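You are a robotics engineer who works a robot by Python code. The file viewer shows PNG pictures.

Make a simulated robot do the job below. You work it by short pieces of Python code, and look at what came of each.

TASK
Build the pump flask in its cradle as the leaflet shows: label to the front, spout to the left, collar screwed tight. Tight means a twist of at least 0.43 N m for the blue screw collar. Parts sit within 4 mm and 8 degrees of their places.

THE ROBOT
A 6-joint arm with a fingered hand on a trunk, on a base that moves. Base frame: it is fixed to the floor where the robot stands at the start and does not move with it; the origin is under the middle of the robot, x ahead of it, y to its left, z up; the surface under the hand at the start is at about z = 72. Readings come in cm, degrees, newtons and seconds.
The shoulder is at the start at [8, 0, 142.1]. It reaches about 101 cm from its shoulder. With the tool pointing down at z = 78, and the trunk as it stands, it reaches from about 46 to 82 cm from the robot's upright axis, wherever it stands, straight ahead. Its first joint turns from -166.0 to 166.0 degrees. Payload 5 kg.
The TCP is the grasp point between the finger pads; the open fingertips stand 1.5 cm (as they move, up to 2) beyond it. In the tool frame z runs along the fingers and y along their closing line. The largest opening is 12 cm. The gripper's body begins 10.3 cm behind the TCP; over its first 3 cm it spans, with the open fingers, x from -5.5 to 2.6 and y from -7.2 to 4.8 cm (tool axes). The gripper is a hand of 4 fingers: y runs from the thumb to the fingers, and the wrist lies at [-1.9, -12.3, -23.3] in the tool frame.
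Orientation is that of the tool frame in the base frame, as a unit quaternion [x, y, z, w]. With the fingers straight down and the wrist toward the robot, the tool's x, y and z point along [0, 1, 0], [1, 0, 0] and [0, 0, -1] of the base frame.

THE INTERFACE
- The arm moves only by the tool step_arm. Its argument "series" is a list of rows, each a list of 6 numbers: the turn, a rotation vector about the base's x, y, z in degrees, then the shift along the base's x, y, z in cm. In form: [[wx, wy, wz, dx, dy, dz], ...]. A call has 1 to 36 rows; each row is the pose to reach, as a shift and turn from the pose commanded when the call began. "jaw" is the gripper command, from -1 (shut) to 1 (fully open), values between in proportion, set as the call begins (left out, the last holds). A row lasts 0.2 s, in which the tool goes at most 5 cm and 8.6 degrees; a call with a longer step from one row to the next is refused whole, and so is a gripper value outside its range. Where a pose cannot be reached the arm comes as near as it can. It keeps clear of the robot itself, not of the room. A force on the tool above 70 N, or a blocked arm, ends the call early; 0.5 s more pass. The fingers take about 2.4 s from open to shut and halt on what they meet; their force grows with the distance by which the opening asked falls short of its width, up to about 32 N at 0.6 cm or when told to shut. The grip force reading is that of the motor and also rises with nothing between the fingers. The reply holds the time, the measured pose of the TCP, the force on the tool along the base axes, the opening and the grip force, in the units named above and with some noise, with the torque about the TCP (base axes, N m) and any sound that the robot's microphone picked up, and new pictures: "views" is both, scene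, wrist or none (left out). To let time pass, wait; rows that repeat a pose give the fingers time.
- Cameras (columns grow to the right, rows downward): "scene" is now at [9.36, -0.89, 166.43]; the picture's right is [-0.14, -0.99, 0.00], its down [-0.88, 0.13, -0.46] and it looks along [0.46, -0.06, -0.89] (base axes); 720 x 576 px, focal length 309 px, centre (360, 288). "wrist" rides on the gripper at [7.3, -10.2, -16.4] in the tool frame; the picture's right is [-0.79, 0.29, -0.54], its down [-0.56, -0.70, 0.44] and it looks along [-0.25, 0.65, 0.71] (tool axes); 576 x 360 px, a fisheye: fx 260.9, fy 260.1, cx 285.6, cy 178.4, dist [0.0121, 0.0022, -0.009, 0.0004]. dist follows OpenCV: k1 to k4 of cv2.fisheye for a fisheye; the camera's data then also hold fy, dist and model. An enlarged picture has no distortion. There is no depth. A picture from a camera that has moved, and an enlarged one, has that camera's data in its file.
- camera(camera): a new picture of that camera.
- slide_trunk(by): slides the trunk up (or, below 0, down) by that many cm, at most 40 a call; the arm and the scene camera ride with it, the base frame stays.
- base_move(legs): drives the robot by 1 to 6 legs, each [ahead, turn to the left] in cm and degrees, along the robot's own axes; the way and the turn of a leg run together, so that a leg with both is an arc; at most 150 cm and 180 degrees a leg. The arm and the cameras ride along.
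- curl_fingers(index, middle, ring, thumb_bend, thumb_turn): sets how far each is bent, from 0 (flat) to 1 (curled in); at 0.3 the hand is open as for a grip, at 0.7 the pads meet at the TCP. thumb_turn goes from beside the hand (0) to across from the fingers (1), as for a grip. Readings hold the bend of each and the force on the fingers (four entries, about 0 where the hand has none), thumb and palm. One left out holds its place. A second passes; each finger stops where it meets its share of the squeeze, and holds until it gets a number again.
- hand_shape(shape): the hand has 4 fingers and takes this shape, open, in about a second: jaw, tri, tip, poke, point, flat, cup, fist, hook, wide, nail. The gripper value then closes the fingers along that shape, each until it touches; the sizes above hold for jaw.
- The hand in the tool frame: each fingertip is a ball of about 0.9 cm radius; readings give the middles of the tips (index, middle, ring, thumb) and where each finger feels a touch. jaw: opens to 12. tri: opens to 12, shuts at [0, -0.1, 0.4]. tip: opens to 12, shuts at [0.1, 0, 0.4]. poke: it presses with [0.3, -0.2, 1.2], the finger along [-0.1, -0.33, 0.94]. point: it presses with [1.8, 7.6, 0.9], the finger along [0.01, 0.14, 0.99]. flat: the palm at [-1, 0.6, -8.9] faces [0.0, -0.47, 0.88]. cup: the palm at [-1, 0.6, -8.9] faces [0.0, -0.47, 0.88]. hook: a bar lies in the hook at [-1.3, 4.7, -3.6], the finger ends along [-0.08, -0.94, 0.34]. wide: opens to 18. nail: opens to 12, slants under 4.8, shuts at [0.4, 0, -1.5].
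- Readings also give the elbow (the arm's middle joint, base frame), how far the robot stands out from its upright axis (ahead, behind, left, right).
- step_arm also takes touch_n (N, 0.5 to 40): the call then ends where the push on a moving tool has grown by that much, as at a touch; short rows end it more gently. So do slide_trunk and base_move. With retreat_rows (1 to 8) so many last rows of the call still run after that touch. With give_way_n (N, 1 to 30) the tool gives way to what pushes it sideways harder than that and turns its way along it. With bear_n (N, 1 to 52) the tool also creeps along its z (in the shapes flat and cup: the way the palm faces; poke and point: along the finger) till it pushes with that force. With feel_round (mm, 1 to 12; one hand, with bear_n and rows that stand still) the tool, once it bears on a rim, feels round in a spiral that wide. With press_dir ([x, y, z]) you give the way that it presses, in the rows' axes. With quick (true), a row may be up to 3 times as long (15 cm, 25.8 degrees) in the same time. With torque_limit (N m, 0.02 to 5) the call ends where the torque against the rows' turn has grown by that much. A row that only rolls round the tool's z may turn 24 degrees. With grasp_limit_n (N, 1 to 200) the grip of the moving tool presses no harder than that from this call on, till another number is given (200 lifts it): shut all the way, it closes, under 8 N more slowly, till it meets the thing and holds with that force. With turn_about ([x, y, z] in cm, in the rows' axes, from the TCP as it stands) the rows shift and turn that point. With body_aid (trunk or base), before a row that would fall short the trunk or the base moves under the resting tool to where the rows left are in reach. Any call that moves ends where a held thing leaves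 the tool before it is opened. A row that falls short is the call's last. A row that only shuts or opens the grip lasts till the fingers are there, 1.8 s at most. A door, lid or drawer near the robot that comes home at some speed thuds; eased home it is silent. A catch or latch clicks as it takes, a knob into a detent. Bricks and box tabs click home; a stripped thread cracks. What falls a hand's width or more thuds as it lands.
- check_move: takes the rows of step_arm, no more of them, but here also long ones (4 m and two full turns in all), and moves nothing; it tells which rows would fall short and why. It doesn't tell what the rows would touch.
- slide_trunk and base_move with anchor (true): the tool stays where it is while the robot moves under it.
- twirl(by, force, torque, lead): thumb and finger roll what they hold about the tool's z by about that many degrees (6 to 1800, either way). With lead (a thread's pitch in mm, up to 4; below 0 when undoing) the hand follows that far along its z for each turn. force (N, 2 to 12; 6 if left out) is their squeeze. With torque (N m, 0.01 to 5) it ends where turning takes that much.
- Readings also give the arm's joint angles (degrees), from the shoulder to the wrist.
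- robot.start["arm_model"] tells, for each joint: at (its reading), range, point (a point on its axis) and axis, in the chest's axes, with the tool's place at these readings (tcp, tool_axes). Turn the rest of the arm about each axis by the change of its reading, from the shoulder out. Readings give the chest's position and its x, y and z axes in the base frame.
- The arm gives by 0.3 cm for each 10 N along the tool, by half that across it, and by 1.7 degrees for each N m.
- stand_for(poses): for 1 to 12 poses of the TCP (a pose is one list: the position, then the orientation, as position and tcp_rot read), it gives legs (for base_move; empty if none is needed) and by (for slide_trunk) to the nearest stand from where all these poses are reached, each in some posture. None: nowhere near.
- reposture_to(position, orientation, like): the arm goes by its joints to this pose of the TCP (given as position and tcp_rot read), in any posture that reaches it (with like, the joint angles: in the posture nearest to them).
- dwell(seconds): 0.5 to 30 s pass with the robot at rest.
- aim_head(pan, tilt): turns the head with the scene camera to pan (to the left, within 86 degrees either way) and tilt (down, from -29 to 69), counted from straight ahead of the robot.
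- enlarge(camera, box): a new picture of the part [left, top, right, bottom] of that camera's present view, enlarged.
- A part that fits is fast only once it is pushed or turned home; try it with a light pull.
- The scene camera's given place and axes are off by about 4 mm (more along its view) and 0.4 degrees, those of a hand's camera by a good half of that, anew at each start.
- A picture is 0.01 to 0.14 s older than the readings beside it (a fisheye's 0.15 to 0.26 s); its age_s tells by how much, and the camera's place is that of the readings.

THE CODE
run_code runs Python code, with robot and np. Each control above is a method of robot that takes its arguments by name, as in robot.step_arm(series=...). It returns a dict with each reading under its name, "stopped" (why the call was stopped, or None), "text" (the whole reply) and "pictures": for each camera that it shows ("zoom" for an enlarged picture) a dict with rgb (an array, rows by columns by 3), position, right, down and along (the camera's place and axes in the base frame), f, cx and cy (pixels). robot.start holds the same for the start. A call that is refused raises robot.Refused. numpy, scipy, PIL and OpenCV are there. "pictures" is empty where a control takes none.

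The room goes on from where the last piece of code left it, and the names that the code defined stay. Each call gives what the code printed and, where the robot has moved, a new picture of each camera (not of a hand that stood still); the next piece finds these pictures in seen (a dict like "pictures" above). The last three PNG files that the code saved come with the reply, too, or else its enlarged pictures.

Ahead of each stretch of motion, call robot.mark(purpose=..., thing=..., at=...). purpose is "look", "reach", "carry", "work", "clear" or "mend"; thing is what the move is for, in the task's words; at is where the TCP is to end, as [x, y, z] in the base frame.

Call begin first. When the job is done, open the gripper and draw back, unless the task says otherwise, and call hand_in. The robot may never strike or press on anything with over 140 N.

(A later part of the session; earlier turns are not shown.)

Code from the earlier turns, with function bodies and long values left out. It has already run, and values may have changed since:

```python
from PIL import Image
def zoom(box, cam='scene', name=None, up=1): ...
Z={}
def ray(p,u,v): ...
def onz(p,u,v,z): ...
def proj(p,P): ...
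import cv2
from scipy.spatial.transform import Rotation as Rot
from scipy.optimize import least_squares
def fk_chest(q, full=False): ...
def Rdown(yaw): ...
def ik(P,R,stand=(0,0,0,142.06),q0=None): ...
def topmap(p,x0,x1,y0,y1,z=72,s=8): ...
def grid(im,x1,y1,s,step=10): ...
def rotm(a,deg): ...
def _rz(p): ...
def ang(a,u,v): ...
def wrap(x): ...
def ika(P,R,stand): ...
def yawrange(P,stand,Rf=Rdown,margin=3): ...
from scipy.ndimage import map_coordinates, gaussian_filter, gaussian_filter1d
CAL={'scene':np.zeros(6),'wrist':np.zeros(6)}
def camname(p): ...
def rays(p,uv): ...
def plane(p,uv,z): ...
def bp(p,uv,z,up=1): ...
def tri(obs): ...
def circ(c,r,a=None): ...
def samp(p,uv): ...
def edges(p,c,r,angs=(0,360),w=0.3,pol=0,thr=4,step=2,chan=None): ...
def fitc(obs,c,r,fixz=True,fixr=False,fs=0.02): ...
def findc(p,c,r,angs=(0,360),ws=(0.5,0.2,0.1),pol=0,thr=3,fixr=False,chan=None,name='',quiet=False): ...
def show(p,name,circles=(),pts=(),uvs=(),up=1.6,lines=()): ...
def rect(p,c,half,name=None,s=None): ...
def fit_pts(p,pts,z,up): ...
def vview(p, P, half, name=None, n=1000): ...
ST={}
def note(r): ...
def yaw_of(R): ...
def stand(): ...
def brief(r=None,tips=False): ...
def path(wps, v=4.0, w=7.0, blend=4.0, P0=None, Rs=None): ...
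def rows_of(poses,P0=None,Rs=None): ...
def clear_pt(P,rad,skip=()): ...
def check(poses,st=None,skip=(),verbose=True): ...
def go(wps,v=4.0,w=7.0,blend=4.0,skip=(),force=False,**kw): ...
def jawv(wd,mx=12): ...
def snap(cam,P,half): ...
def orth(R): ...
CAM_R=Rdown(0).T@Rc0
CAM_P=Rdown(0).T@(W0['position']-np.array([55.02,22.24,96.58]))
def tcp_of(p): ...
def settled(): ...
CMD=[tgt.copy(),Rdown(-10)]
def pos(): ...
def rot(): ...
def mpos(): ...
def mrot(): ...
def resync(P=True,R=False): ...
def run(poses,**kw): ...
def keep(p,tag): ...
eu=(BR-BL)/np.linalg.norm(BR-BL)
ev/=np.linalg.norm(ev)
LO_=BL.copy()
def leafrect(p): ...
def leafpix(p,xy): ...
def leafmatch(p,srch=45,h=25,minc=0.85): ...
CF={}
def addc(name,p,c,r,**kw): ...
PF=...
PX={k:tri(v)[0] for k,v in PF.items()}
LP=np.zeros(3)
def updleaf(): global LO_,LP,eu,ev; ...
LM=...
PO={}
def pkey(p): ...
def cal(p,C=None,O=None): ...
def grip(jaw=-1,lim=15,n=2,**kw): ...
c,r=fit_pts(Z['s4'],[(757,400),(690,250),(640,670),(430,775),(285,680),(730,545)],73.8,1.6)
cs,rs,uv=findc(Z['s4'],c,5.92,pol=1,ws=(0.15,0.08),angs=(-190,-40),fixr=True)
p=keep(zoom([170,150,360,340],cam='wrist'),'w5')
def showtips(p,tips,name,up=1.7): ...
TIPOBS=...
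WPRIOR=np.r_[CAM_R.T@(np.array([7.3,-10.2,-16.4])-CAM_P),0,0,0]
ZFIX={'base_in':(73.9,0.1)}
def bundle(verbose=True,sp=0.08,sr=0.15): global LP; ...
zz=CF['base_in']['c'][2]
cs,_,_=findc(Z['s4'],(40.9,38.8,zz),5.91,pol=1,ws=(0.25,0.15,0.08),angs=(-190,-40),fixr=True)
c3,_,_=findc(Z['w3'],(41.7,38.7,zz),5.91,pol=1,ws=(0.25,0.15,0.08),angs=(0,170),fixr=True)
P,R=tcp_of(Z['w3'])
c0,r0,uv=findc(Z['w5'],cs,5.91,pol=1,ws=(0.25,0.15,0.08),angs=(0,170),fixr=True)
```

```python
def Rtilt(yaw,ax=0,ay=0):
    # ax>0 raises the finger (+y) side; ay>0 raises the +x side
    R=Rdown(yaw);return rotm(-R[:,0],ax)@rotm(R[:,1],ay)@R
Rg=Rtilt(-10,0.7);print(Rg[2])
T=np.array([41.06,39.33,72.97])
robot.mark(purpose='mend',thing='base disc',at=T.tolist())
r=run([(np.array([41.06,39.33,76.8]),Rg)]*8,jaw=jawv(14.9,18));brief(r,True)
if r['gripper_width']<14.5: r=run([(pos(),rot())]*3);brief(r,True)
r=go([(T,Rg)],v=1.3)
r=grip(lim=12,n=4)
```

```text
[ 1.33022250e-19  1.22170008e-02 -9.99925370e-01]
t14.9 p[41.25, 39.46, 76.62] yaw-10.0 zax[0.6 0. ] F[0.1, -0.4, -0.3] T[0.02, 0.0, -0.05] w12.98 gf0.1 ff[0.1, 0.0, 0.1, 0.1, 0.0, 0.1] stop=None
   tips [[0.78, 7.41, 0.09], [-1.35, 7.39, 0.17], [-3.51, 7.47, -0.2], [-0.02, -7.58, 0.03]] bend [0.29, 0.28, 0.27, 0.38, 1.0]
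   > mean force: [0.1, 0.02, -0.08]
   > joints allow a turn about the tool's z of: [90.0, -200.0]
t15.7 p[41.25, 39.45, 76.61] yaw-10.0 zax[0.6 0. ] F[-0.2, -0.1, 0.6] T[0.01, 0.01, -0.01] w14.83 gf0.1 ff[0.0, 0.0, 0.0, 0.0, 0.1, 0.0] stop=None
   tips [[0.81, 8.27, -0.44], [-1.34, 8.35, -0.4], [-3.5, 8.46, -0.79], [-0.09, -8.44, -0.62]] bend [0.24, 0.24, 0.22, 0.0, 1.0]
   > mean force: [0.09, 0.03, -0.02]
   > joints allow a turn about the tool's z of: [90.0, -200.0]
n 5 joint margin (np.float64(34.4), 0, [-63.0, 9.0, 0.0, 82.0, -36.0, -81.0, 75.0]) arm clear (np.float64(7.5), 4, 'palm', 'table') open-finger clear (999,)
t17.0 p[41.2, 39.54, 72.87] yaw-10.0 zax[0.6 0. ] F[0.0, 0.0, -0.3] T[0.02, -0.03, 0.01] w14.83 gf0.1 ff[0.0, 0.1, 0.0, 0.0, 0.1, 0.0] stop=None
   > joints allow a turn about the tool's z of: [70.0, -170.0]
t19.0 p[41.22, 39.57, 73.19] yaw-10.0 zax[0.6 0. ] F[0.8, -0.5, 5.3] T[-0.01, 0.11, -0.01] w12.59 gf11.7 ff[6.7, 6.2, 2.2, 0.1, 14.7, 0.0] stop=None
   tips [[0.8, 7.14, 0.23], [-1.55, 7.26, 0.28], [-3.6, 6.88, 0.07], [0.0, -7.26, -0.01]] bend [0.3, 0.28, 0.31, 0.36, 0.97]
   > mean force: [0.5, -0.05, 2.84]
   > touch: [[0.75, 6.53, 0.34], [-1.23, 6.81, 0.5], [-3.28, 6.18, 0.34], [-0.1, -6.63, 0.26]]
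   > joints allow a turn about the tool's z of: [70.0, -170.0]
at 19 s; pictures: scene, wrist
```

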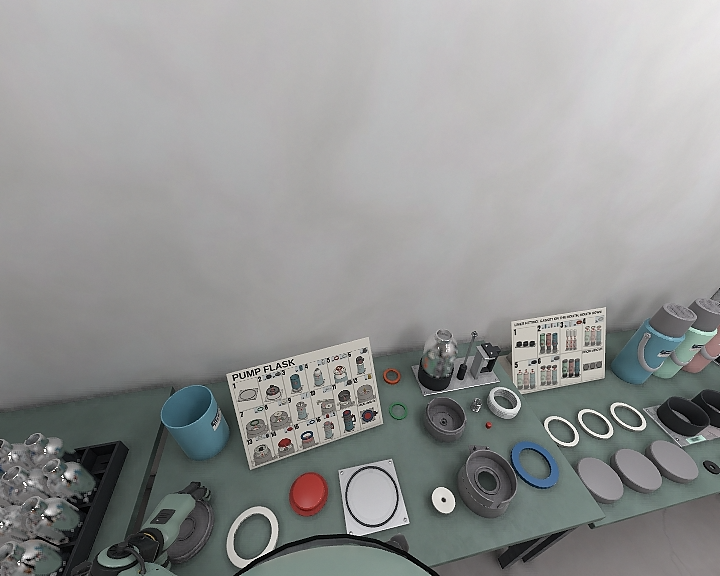

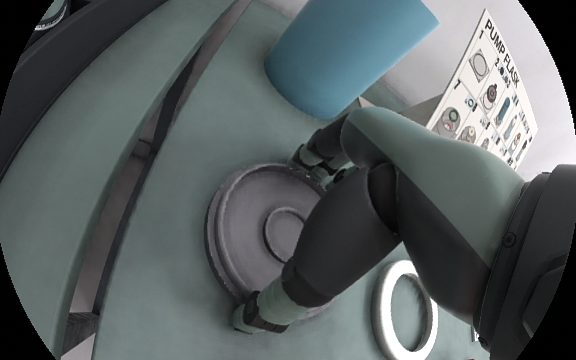

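```python
def cmp():
    P,R=settled();q=ST['joint angles'];T=fk_chest(q);A=np.array(ST['chest axes']).T;F=A@T[:3,3]+ST['chest position']
    print('cmd',pos().round(2),'read-cmd',(mpos()-pos()).round(2),'cam-cmd',(P-pos()).round(2),'fk-cmd',(F-pos()).round(2),'rot cam-cmd',np.degrees(Rot.from_matrix(R@rot().T).as_rotvec()).round(2),'rot read-cmd',np.degrees(Rot.from_matrix(mrot()@rot().T).as_rotvec()).round(2),ST['chest position'],ST['robot x, y, heading'])
cmp()
robot.mark(purpose='carry',thing='base disc',at=[42.0,-9.4,74.4])
ps=path([(pos()+[0,0,3],None)],v=1.0);r=run(ps+[ps[-1]]*2);brief(r,True);cmp()
p=keep(zoom([170,150,360,340],cam='wrist',name='a.png',up=1.7),'w6')
```

```text
cmd [41.06 39.33 72.97] read-cmd [0.16 0.24 0.22] cam-cmd [-0.1   0.06  0.3 ] fk-cmd [0.17 0.23 0.22] rot cam-cmd [0.15 0.2  0.02] rot read-cmd [0.15 0.12 0.02] [-0.02, 0.02, 142.05] [0.01, 0.02, 0.1]
t21.0 p[41.43, 39.43, 75.9] yaw-10.0 zax[0.6 0. ] F[0.2, 0.0, 0.1] T[0.02, 0.03, 0.02] w9.24 gf0.0 ff[0.0, 0.1, 0.0, 0.1, 0.0, 0.1] stop=stopped in row 7: the held thing left the tool; the commanded pose is now the measured one
   tips [[0.73, 5.45, 0.45], [-1.35, 5.63, 0.43], [-3.47, 6.18, -0.01], [-0.03, -5.64, 0.29]] bend [0.39, 0.38, 0.35, 0.4, 0.98]
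   > mean force: [0.36, 0.08, -0.05]
   > joints allow a turn about the tool's z of: [90.0, -190.0]
   > stopped in row 7: the held thing left the tool; the commanded pose is now the measured one
cmd [41.43 39.43 75.9 ] read-cmd [0. 0. 0.] cam-cmd [-0.39 -0.02  0.17] fk-cmd [-0.16  0.09 -0.01] rot cam-cmd [ 0.07  0.05 -0.07] rot read-cmd [0.15 0.12 0.02] [0.03, 0.07, 142.05] [0.01, 0.02, 0.1]
at 21 s; pictures: scene, wrist, a.png
```

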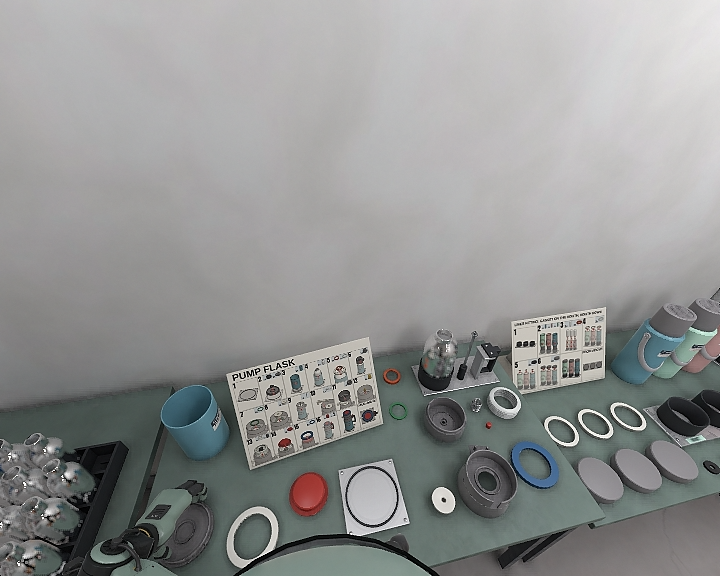

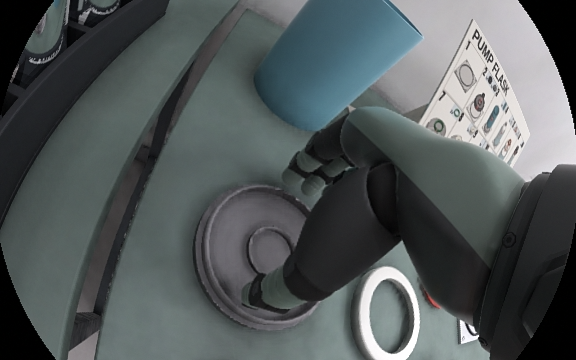

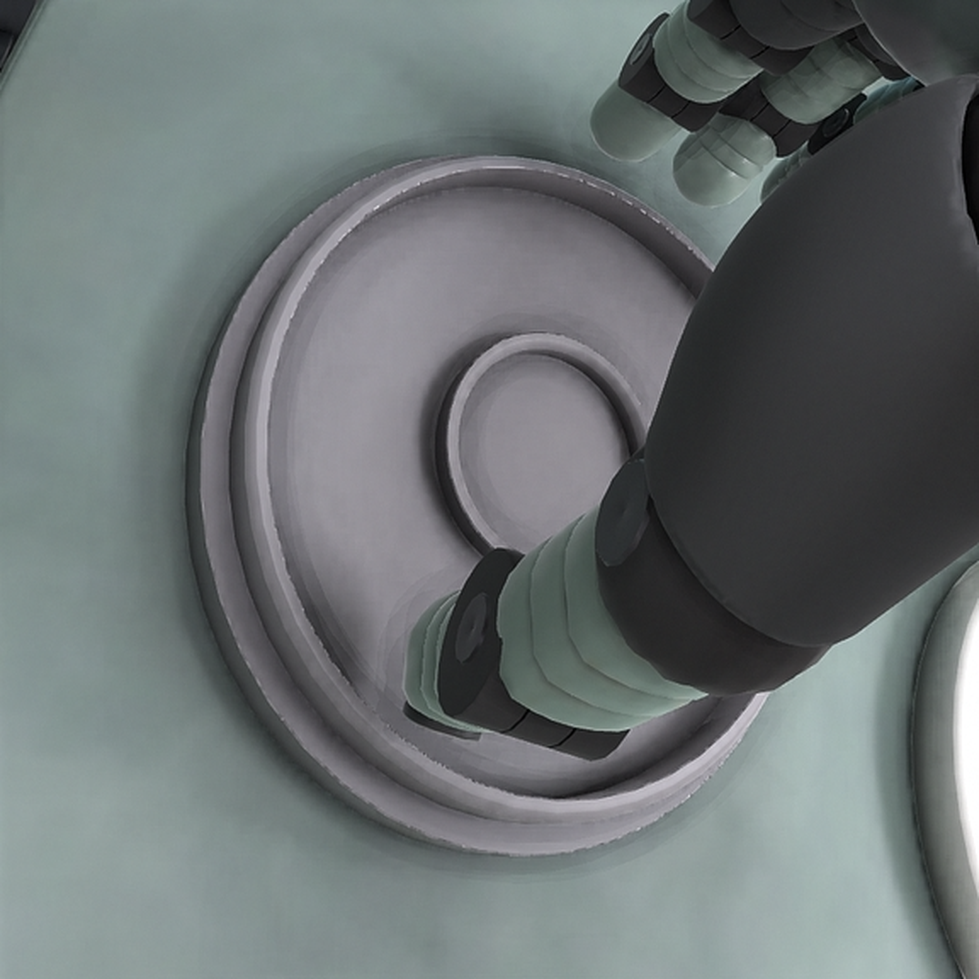

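```python
def resync(R=False):
    Pm,Rm=settled();CMD[0]=Pm
    if R or np.degrees(Rot.from_matrix(Rm@CMD[1].T).magnitude())>0.6: CMD[1]=Rm
def run(poses,**kw):
    out=None
    for i in range(0,len(poses),36):
        ch=poses[i:i+36]
        out=note(robot.step_arm(series=rows_of(ch),**kw));kw.pop('jaw',None)
        CMD[0]=ch[-1][0].copy();CMD[1]=ch[-1][1].copy()
        if out['stopped'] or any(k in kw for k in ('bear_n','give_way_n')):
            resync(R=bool(out['stopped']))
            if out['stopped']: break
    return out
resync(True);print(pos())
p=keep(zoom([170,150,360,340],cam='wrist'),'w7')
c,r=fit_pts(p,[(268,470),(330,245),(500,167),(350,700),(560,798)],73.86,1.7)
c0,r0,uv=findc(p,c,5.91,pol=1,ws=(0.2,0.08),angs=(0,200),fixr=True)
p=keep(zoom([130,478,250,574]),'s7');cs,_,_=findc(p,c0,5.91,pol=1,ws=(0.25,0.15,0.08),angs=(-190,-40),fixr=True)
show(Z['w7'],'a.png',[(c0,r0)])
```

```text
[41.02797097 39.40648734 76.06308205]
 c [40.259 38.476 73.86 ] r 5.91 n 78 / 94 rms 0.015
 c [40.21  38.597 73.86 ] r 5.91 n 75 / 75 rms 0.008
at 23 s; pictures: a.png
```

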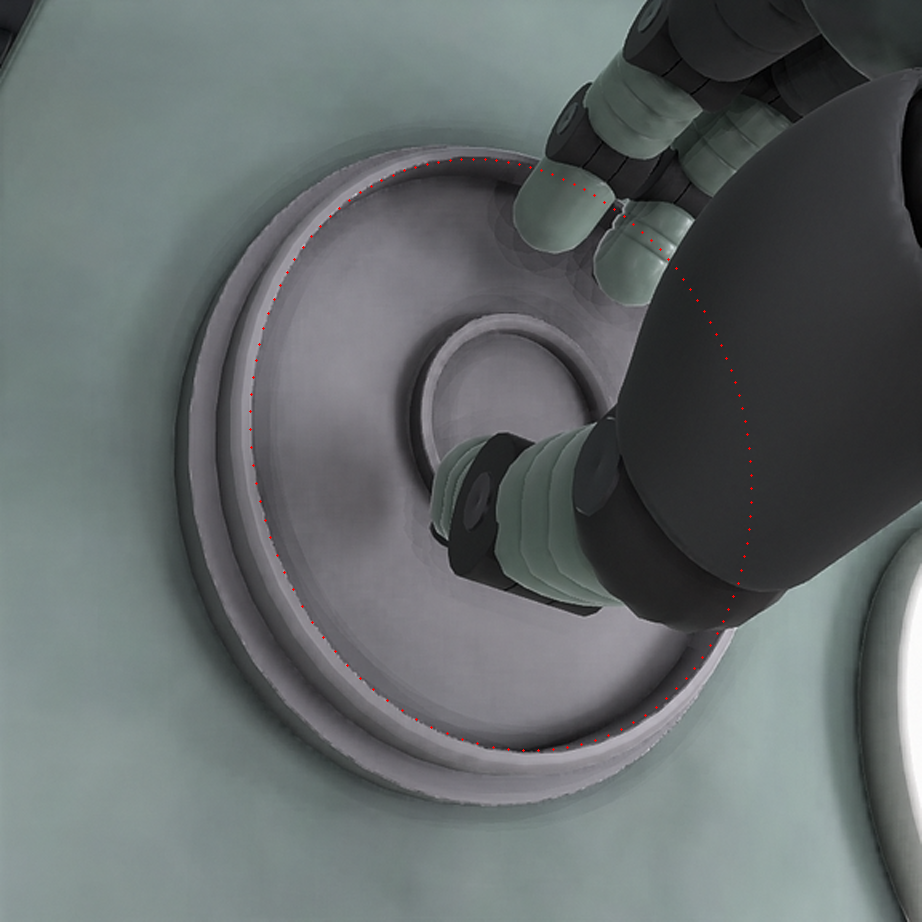

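```python
Rg=Rtilt(3,1.5)
T=np.array([40.26,38.5,76.0])+Rdown(3)@np.array([0.65,0.05,0])
robot.mark(purpose='mend',thing='base disc',at=[T[0],T[1],72.7])
ps=path([(T,Rg)],v=0.3,w=2.2);r=run(ps+[ps[-1]]*2,jaw=jawv(14.3,18),grasp_limit_n=200);brief(r,True)
if r['gripper_width']<14.0: r=run([(pos(),rot())]*2);brief(r,True)
T[2]=72.2
r=go([(T,Rg)],v=0.5,touch_n=4);brief(r,True);cmp()
```

```text
t25.7 p[40.48, 39.14, 75.83] yaw2.8 zax[1.6 0. ] F[-0.1, 0.4, 0.0] T[-0.02, 0.03, 0.0] w13.72 gf0.0 ff[0.0, 0.0, 0.0, 0.0, 0.0, 0.0] stop=None
   tips [[0.68, 7.82, -0.06], [-1.4, 8.04, -0.25], [-3.6, 8.13, -0.7], [0.04, -8.09, -0.41]] bend [0.23, 0.25, 0.24, 0.0, 1.0]
   > mean force: [0.03, -0.11, 0.04]
   > joints allow a turn about the tool's z of: [110.0, -190.0]
t26.6 p[40.48, 39.15, 75.83] yaw2.8 zax[1.6 0. ] F[0.2, 0.2, -0.4] T[0.0, -0.01, 0.04] w13.72 gf0.1 ff[0.1, 0.0, 0.0, 0.1, 0.0, 0.0] stop=None
   tips [[0.67, 7.96, -0.01], [-1.4, 8.04, -0.25], [-3.6, 8.13, -0.7], [0.04, -8.09, -0.41]] bend [0.23, 0.25, 0.24, 0.0, 1.0]
   > mean force: [0.0, 0.0, -0.29]
   > joints allow a turn about the tool's z of: [110.0, -190.0]
n 10 joint margin (np.float64(42.7), 0, [-62.0, 5.0, 0.0, 86.0, -34.0, -72.0, 64.0]) arm clear (np.float64(6.7), 9, 'palm', 'table') open-finger clear (999,)
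t29.0 p[40.51, 39.26, 72.65] yaw2.8 zax[1.3 0. ] F[-0.2, 0.0, 1.0] T[0.02, 0.08, 0.01] w14.32 gf0.0 ff[0.0, 0.0, 0.1, 0.1, 0.9, 0.0] stop=stopped in row 10: the force on the tool changed by as much as was asked; the commanded pose now lies on the row's line, as far along as the tool got
   > touch: [-, -, -, [0.06, -8.21, 0.54]]
   > joints allow a turn about the tool's z of: [90.0, -170.0]
   > stopped in row 10: the force on the tool changed by as much as was asked; the commanded pose now lies on the row's line, as far along as the tool got
t29.0 p[40.51, 39.26, 72.65] yaw2.8 zax[1.3 0. ] F[-0.2, 0.0, 1.0] T[0.02, 0.08, 0.01] w14.32 gf0.0 ff[0.0, 0.0, 0.1, 0.1, 0.9, 0.0] stop=stopped in row 10: the force on the tool changed by as much as was asked; the commanded pose now lies on the row's line, as far along as the tool got
   tips [[0.77, 8.4, -0.47], [-1.4, 8.04, -0.25], [-3.49, 8.07, -0.68], [0.01, -8.09, -0.5]] bend [0.23, 0.25, 0.24, 0.0, 1.0]
   > touch: [-, -, -, [0.06, -8.21, 0.54]]
   > joints allow a turn about the tool's z of: [90.0, -170.0]
   > stopped in row 10: the force on the tool changed by as much as was asked; the commanded pose now lies on the row's line, as far along as the tool got
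cmd [40.35 39.05 72.74] read-cmd [ 0.16  0.21 -0.09] cam-cmd [0. 0. 0.] fk-cmd [ 0.23  0.23 -0.09] rot cam-cmd [0. 0. 0.] rot read-cmd [-0.02  0.06 -0.02] [0.07, 0.05, 142.07] [0.01, 0.02, 0.1]
at 29 s; pictures: scene, wrist
```

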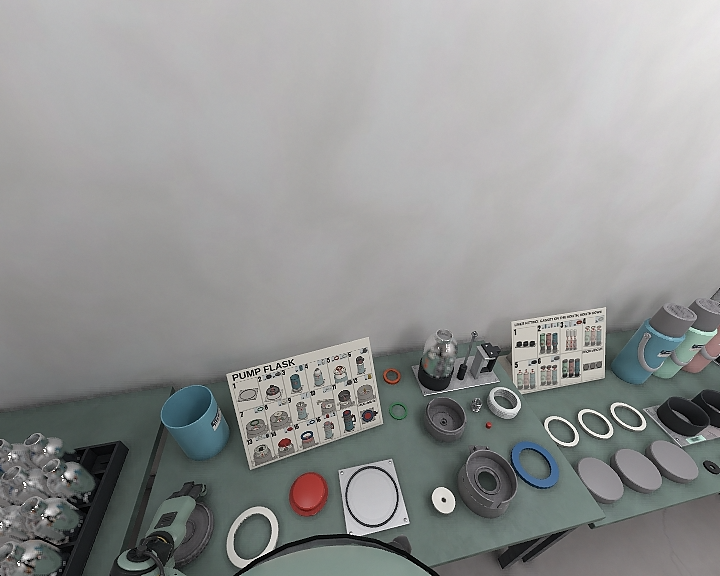

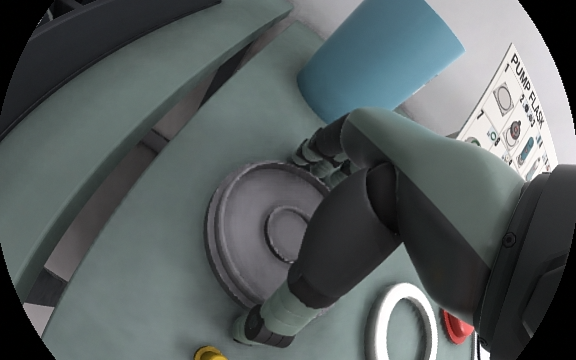

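```python
r=grip(lim=9,n=5);cmp()
p=keep(zoom([170,150,360,340],cam='wrist',name='a.png',up=1.7),'w8')
p=keep(zoom([130,478,250,574],name='b.png',up=1.5),'s8')
```

```text
t30.5 p[40.69, 39.47, 72.88] yaw2.9 zax[2.4 0.2] F[1.4, 0.3, 6.6] T[-0.05, -0.26, 0.03] w12.82 gf0.1 ff[0.8, 4.9, 0.0, 0.0, 2.7, 0.1] stop=None
   tips [[0.83, 7.11, 0.25], [-1.44, 7.15, 0.25], [-3.51, 6.66, 0.03], [0.0, -7.9, -0.19]] bend [0.29, 0.29, 0.32, 0.16, 0.97]
   > mean force: [0.95, 0.04, 5.16]
   > touch: [[0.6, 6.15, 0.33], [-1.22, 7.52, 1.21], -, [-0.14, -7.52, 0.26]]
   > joints allow a turn about the tool's z of: [90.0, -170.0]
cmd [40.35 39.05 72.74] read-cmd [0.34 0.42 0.14] cam-cmd [0.11 0.24 0.37] fk-cmd [0.27 0.41 0.28] rot cam-cmd [ 0.13 -0.99 -0.03] rot read-cmd [ 0.16 -1.07  0.14] [-0.11, -0.02, 142.02] [0.01, 0.02, 0.1]
at 31 s; pictures: scene, wrist, a.png, b.png
```

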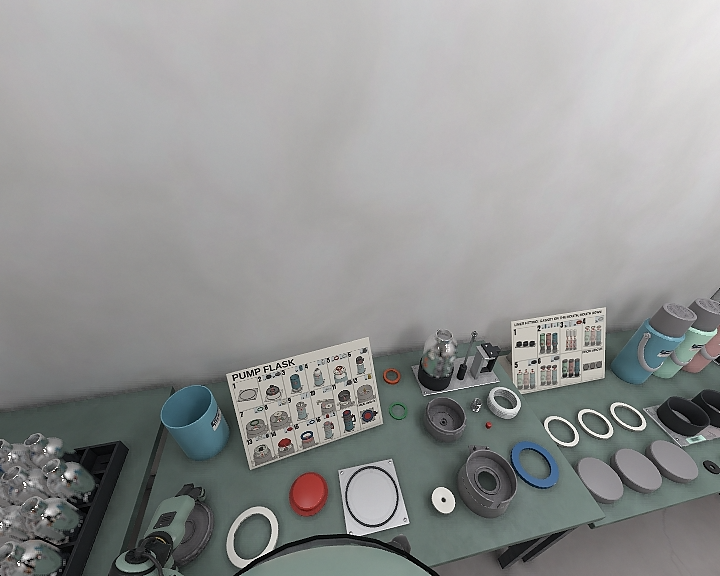

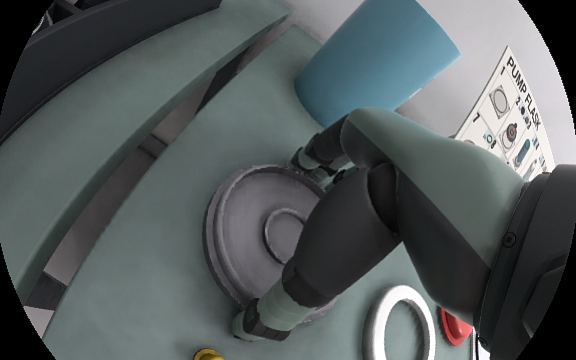

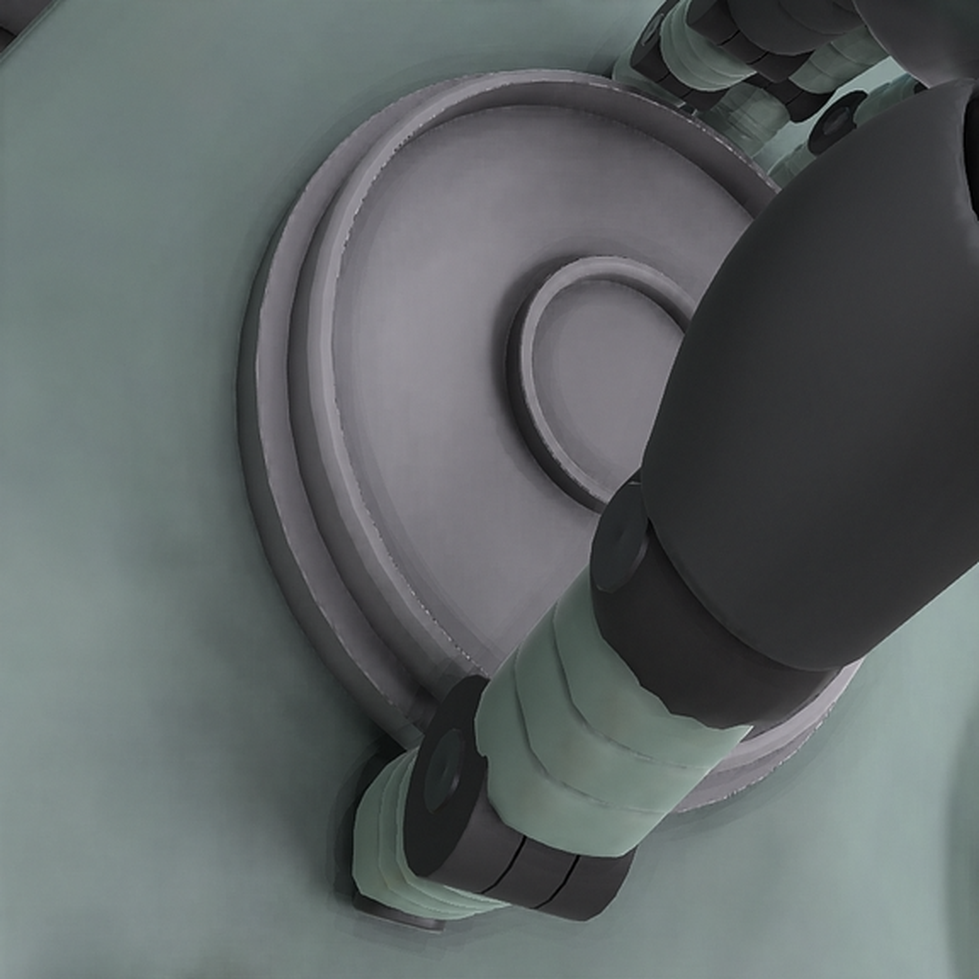

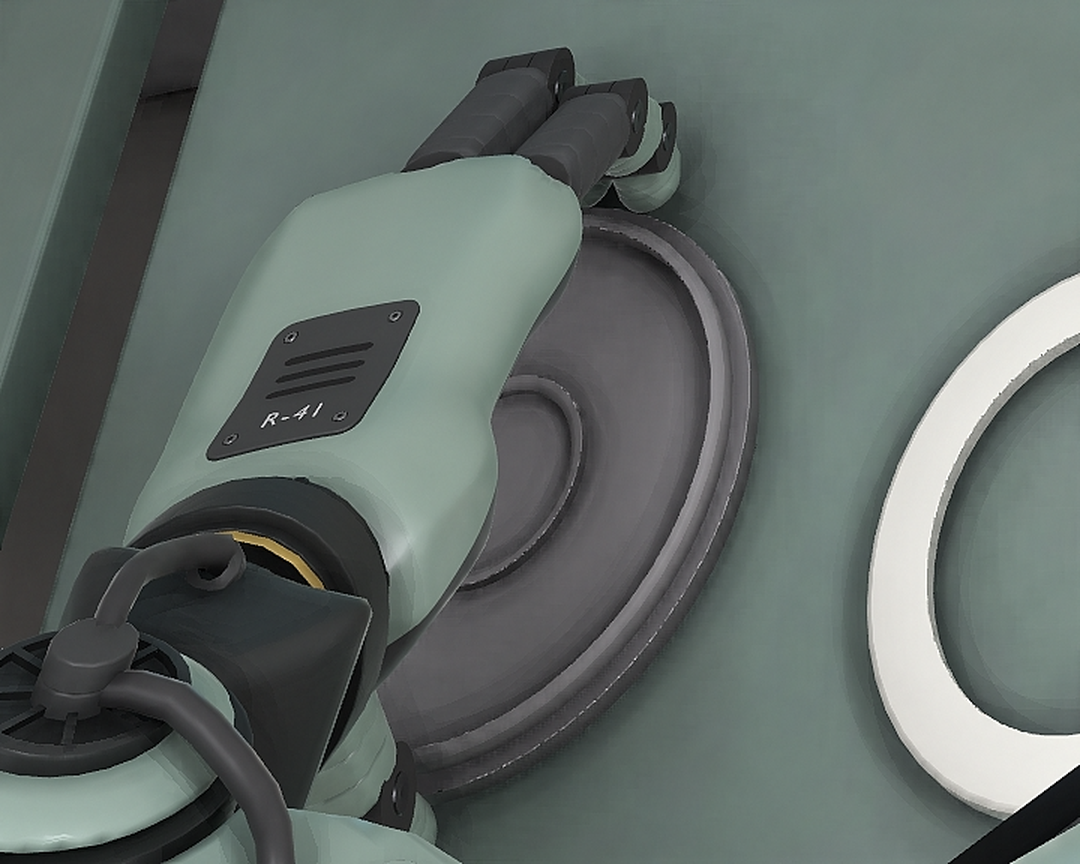

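```python
r=note(robot.dwell(seconds=1.0));brief(r,True);cmp()
```

```text
t31.5 p[40.46, 39.36, 73.07] yaw2.9 zax[1.7 0.3] F[-1.7, -0.9, 8.6] T[0.03, 0.01, 0.03] w12.56 gf8.5 ff[10.2, 4.2, 1.8, 0.0, 18.2, 0.1] stop=None
   tips [[0.83, 7.11, 0.25], [-1.49, 7.37, 0.27], [-3.63, 6.71, -0.04], [-0.01, -7.48, -0.06]] bend [0.28, 0.29, 0.32, 0.37, 0.97]
   > mean force: [-0.13, -0.38, 7.77]
   > touch: [[0.71, 6.29, -0.02], [-1.43, 6.62, 0.45], [-3.3, 6.1, 0.16], [-0.08, -6.88, 0.05]]
cmd [40.35 39.05 72.74] read-cmd [0.11 0.31 0.33] cam-cmd [-0.06  0.12  0.37] fk-cmd [0.06 0.2  0.42] rot cam-cmd [ 0.18 -0.36  0.19] rot read-cmd [ 0.23 -0.34  0.14] [-0.16, -0.14, 142.19] [0.01, 0.02, 0.1]
at 32 s; pictures: scene, wrist
```

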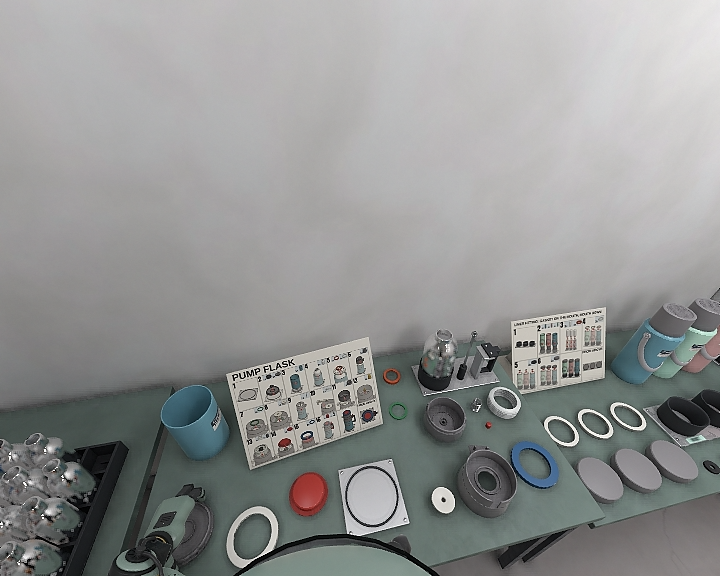

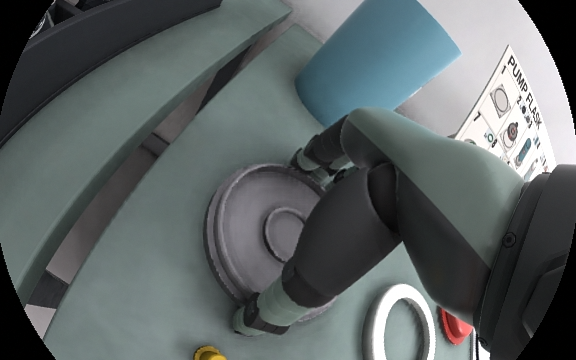

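```python
robot.mark(purpose='carry',thing='base disc',at=[42.0,-9.4,74.4])
ps=path([(pos()+[0,0,1.4],None)],v=0.6);r=run(ps,grasp_limit_n=6);brief(r,True)
if not r['stopped']:
    r=note(robot.dwell(seconds=0.8));brief(r,True)
```

```text
t32.8 p[40.54, 39.23, 74.19] yaw2.8 zax[1.6 0. ] F[0.6, 0.0, -1.0] T[0.0, 0.02, 0.03] w12.68 gf6.0 ff[5.1, 3.2, 1.1, 0.0, 9.6, 0.1] stop=None
   tips [[0.83, 7.11, 0.25], [-1.5, 7.27, 0.32], [-3.48, 6.76, -0.02], [-0.12, -7.64, -0.13]] bend [0.29, 0.29, 0.32, 0.37, 0.97]
   > touch: [[0.69, 6.29, 0.32], [-1.43, 6.55, 0.33], [-3.34, 6.04, 0.31], [-0.15, -6.81, -0.14]]
   > joints allow a turn about the tool's z of: [100.0, -180.0]
t33.6 p[40.53, 39.24, 74.18] yaw2.8 zax[1.6 0. ] F[-0.1, 0.3, -1.1] T[-0.02, 0.0, -0.02] w12.7 gf6.3 ff[5.0, 2.7, 1.0, 0.0, 8.8, 0.0] stop=None
   tips [[0.81, 6.89, 0.18], [-1.4, 7.12, 0.27], [-3.55, 6.68, 0.11], [-0.12, -7.64, -0.13]] bend [0.29, 0.29, 0.32, 0.37, 0.97]
   > mean force: [0.12, -0.14, -0.97]
   > touch: [[0.69, 6.33, 0.3], [-1.41, 6.5, 0.29], [-3.17, 6.0, 0.28], [-0.09, -6.83, -0.09]]
at 34 s; pictures: scene, wrist
```

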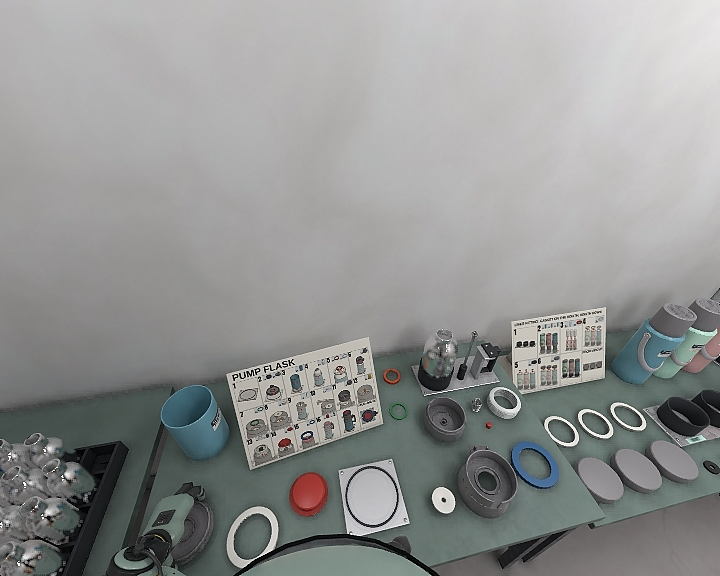

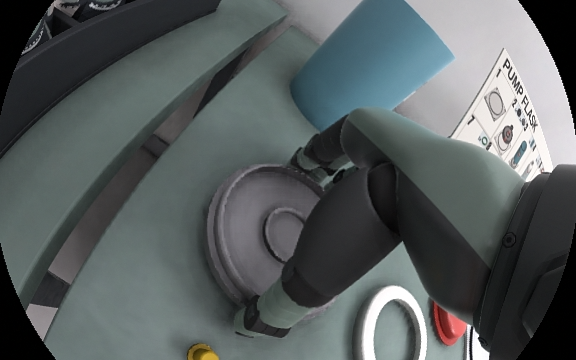

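```python
def frame_n(t):
    return Rot.from_rotvec(np.radians([t[0],t[1],0])).as_matrix()
def edges3(p,c,Rn,r,h,angs=(0,360),w=0.2,pol=0,thr=3,step=2,chan=None):
    pc=cal(p);out=[]
    A=np.concatenate([np.arange(a,b,step) for a,b in (angs if isinstance(angs[0],(tuple,list)) else [angs])])
    for a in A:
        e=Rn@np.array([np.cos(np.radians(a)),np.sin(np.radians(a)),0]);o=np.array(c)+Rn[:,2]*h
        u0,u1=proj(pc,[o+(r-w)*e,o+(r+w)*e]);n=int(np.clip(np.linalg.norm(u1-u0)*3,9,400))
        uv=u0+(u1-u0)*np.linspace(0,1,n)[:,None];I=samp(p,uv)
        if np.isnan(I).any(): continue
        G=np.gradient(gaussian_filter1d(I,1.5,axis=0,mode='nearest'),axis=0)/(np.linalg.norm(u1-u0)/(n-1))
        g=G@np.array(chan,float) if chan is not None else (np.linalg.norm(G,axis=1)/1.73 if pol==0 else pol*G.mean(1))
        i=int(np.argmax(g))
        if i<1 or i>n-2 or g[i]<thr: continue
        den=g[i-1]-2*g[i]+g[i+1];t=i+(0.5*(g[i-1]-g[i+1])/den if den<0 else 0)
        out.append(u0+(u1-u0)*t/(n-1))
    return np.array(out).reshape(-1,2)
def res3(pc,uv,c,Rn,r,h):
    n=Rn[:,2];o=c+n*h;d=rays(pc,uv);X=pc['position']+d*(((o-pc['position'])@n)/(d@n))[:,None]
    return np.linalg.norm(X-o,axis=1)-r
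def fit3(items,c,t=(0,0),ws=(0.3,0.15,0.08),zs=10,ts=10,name='',freer=False):
    # items: (pic,r,h,angs,pol)
    x=np.r_[c,t,0.].astype(float);z0=x[2];t0=x[3:5].copy()
    for w in ws:
        Rn=frame_n(x[3:5]);E=[(cal(it[0]),edges3(it[0],x[:3],Rn,it[1]+x[5],it[2],it[3],w,it[4] if np.isscalar(it[4]) else 0,chan=None if np.isscalar(it[4]) else it[4]),it[1],it[2]) for it in items]
        def f(x):
            Rn=frame_n(x[3:5]);return np.concatenate([res3(pc,uv,x[:3],Rn,r+x[5],h) for pc,uv,r,h in E if len(uv)])
        g=lambda x: np.r_[f(x),np.repeat(np.r_[(x[2]-z0)/zs,(x[3:5]-t0)/ts,x[5]/(1 if freer else 1e-3)]*0.02/np.sqrt(3),12)]
        s=least_squares(g,x,loss='soft_l1',f_scale=0.02);s=least_squares(g,s.x,loss='cauchy',f_scale=0.025);x=s.x
    res=f(x);ok=np.abs(res)<0.04
    print(name,'c',x[:3].round(3),'tilt(rx,ry)',x[3:5].round(2),'dr',round(x[5],3),'n',ok.sum(),[len(e[1]) for e in E],'rms',res[ok].std().round(3))
    return x[:3],frame_n(x[3:5]),[e[1] for e in E]
def circ3(c,Rn,r,h=0): return np.array(c)+(Rn@(circ((0,0,h),r).T)).T
def show3(p,name,cs,up=1.6,uvs=()):
    im=cv2.resize(p['rgb'],None,fx=up,fy=up,interpolation=cv2.INTER_CUBIC);pc=cal(p)
    cols=[(255,0,0),(255,255,0),(0,255,255),(255,0,255),(0,255,0),(0,0,255)]
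    for i,C in enumerate(cs):
        for u in proj(pc,C)*up:
            if np.all(np.abs(u)<5000): cv2.circle(im,(int(u[0]),int(u[1])),1,cols[i%6],-1)
    for uv in uvs:
        for u in uv*up: cv2.circle(im,(int(u[0]),int(u[1])),1,(0,255,0),-1)
    Image.fromarray(im).save(name)
pw=keep(zoom([170,150,360,340],cam='wrist'),'w9');ps_=keep(zoom([130,478,250,574]),'s9')
c,r_=fit_pts(ps_,bp(ps_,[(0,0)],75)[:0] if False else [(0,0),(1,0),(0,1)],75,1)
P,R=settled();print(P)
c0=P+R@np.array([-0.75,-0.2,-0.9])
cw,Rn,E=fit3([(pw,5.905,0,(0,175),1)],c0,ws=(0.35,0.2,0.08),zs=0.3,ts=1,name='wrist')
cs,Rn2,E2=fit3([(ps_,5.905,0,(-170,-40),1)],cw,ws=(0.2,0.08),zs=0.01,ts=0.1,name='scene')
print('tool',R.T@(cw-P))
show3(pw,'a.png',[circ3(cw,Rn,5.905),circ3(cw,Rn,6.69,-1.0),circ3(cw,Rn,6.69,-1.87)])
CC=np.mean([PX[k] for k in PX],0);print(CC)
conv=vview(Z['cr'],[CC[0],CC[1],72.7],8.2,'b.png')
```

```text
[40.34833835 39.059205   74.15863327]
wrist c [40.415 38.312 74.894] tilt(rx,ry) [0.19 0.55] dr -0.0 n 79 [79] rms 0.011
scene c [40.319 38.438 74.894] tilt(rx,ry) [0.01 0.01] dr -0.0 n 65 [65] rms 0.008
tool [-0.74907774  0.05288007 -0.73527294]
[41.98717783 -9.51808897 72.68915475]
vview px/cm 60.98 angle from vertical 18.3 dist 102.1
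at 34 s; pictures: a.png, b.png
```

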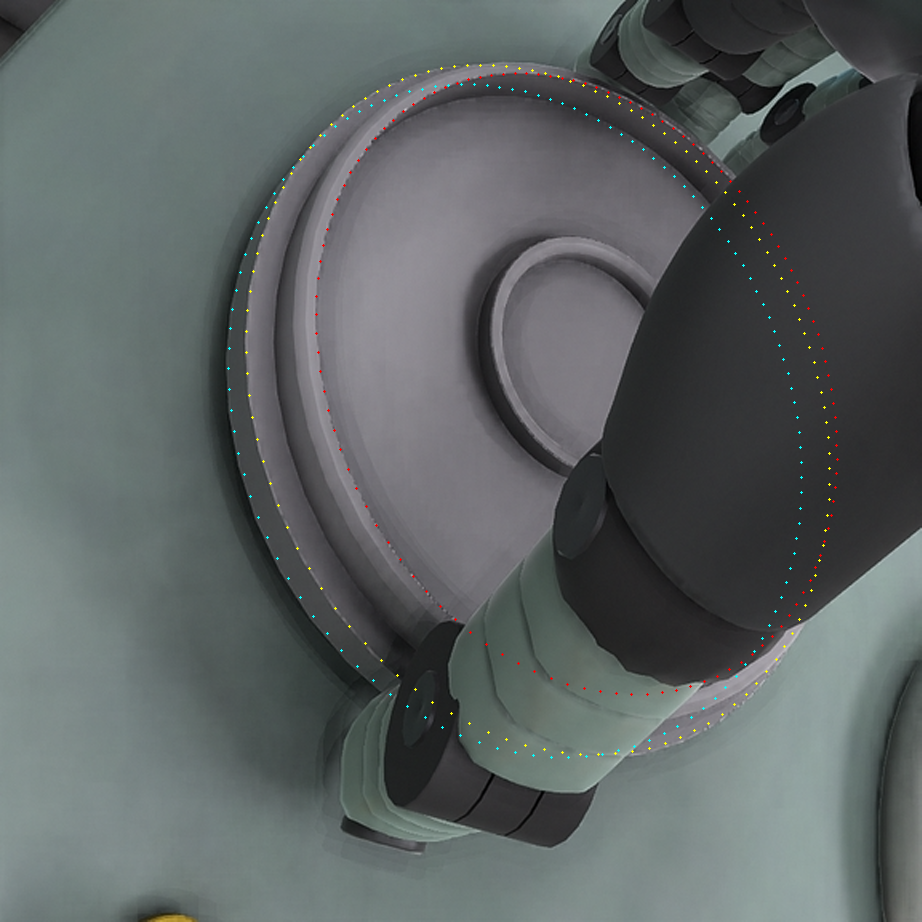

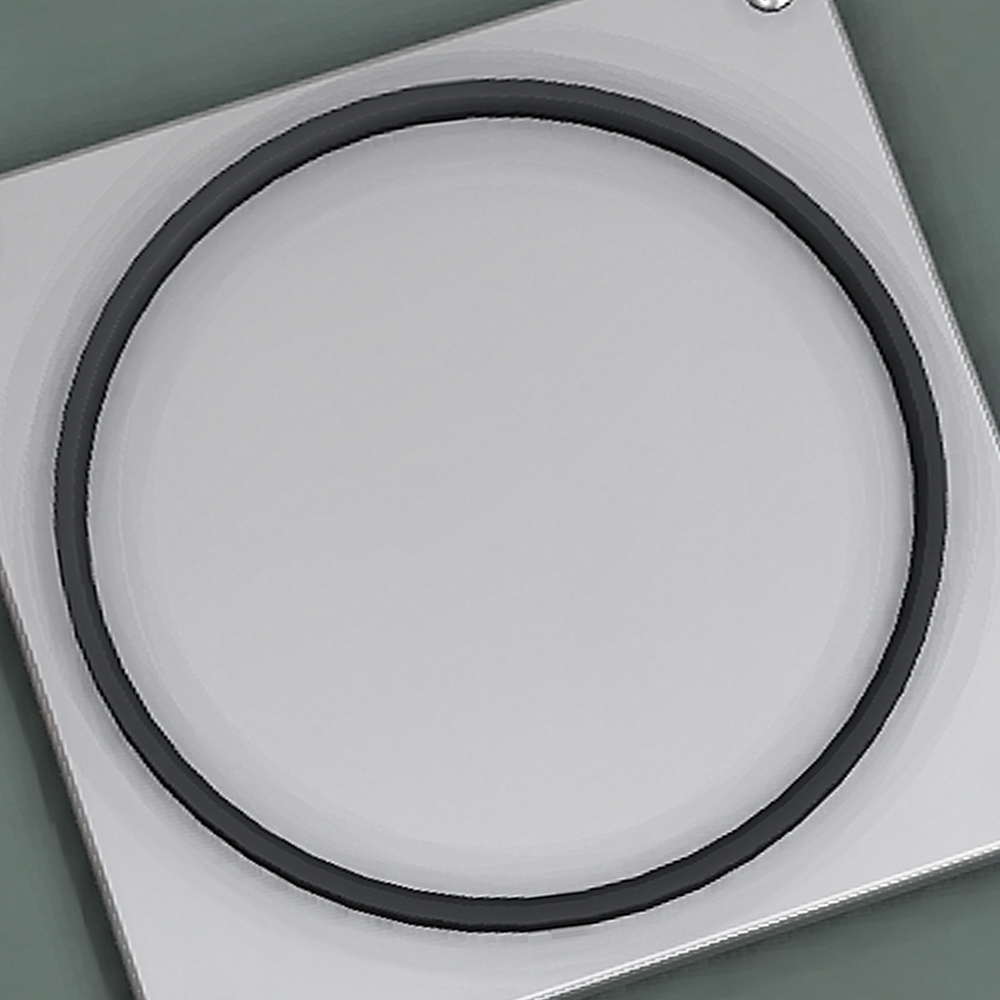

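```python
HOLD=R.T@(cw-P)
def aim(target,R,hold=None): return np.array(target,float)-R@(HOLD if hold is None else hold)
Rp=Rtilt(-55,1.6)
T=aim([CC[0],CC[1],75.35],Rp);print(T)
robot.mark(purpose='carry',thing='base disc',at=[T[0],T[1],74.1])
r=go([([40.8,37,77.6],Rtilt(0,1.6)),([42.5,15,77.8],Rtilt(-28,1.6)),(T+[0,1,2.8],Rp),(T,Rp)],v=3.3,blend=3);brief(r,True);cmp()
pw=keep(zoom([150,130,380,360],cam='wrist',name='a.png',up=1.7),'w10');ps_=keep(zoom([315,440,445,544],name='b.png',up=1.5),'s10')
```

```text
[42.582243   -9.06195292 74.61353723]
n 18 joint margin (np.float64(33.4), 7, [-44.0, -11.0, 0.0, 106.0, -36.0, -82.0, 70.0]) arm clear (np.float64(9.1), 17, 'palm', 'table') open-finger clear (np.float64(2.3), 11, 'spout')
t36.4 p[42.73, 5.91, 77.62] yaw-38.4 zax[ 1.  -0.8] F[-0.4, -0.2, -1.5] T[0.02, -0.01, 0.01] w12.8 gf6.2 ff[5.2, 2.6, 0.6, 0.0, 8.5, 0.0] stop=None
   > touch: [[0.64, 6.39, 0.31], [-1.44, 6.58, 0.32], [-3.19, 6.03, 0.47], [-0.1, -6.76, -0.21]]
   > out of reach, approached as far as the arm can: row 12 (row 12: the arm would meet the robot's body; short by 1.1 cm and 1.0 degrees)
   > joints allow a turn about the tool's z of: [60.0, 0.0]
t36.4 p[42.73, 5.91, 77.62] yaw-38.4 zax[ 1.  -0.8] F[-0.4, -0.2, -1.5] T[0.02, -0.01, 0.01] w12.8 gf6.2 ff[5.2, 2.6, 0.6, 0.0, 8.5, 0.0] stop=None
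   tips [[0.81, 6.89, 0.18], [-1.4, 7.12, 0.27], [-3.55, 6.68, 0.11], [-0.02, -7.55, -0.14]] bend [0.3, 0.29, 0.32, 0.37, 0.97]
   > touch: [[0.64, 6.39, 0.31], [-1.44, 6.58, 0.32], [-3.19, 6.03, 0.47], [-0.1, -6.76, -0.21]]
   > out of reach, approached as far as the arm can: row 12 (row 12: the arm would meet the robot's body; short by 1.1 cm and 1.0 degrees)
   > joints allow a turn about the tool's z of: [60.0, 0.0]
cmd [42.58 -9.06 74.61] read-cmd [ 0.15 14.97  3.01] cam-cmd [-0.07 15.07  3.13] fk-cmd [ 0.14 14.97  3.  ] rot cam-cmd [ 0.16  0.22 16.66] rot read-cmd [ 0.24  0.21 16.59] [0.0, 0.04, 141.99] [0.01, 0.02, 0.1]
at 36 s; pictures: scene, wrist, a.png, b.png
```

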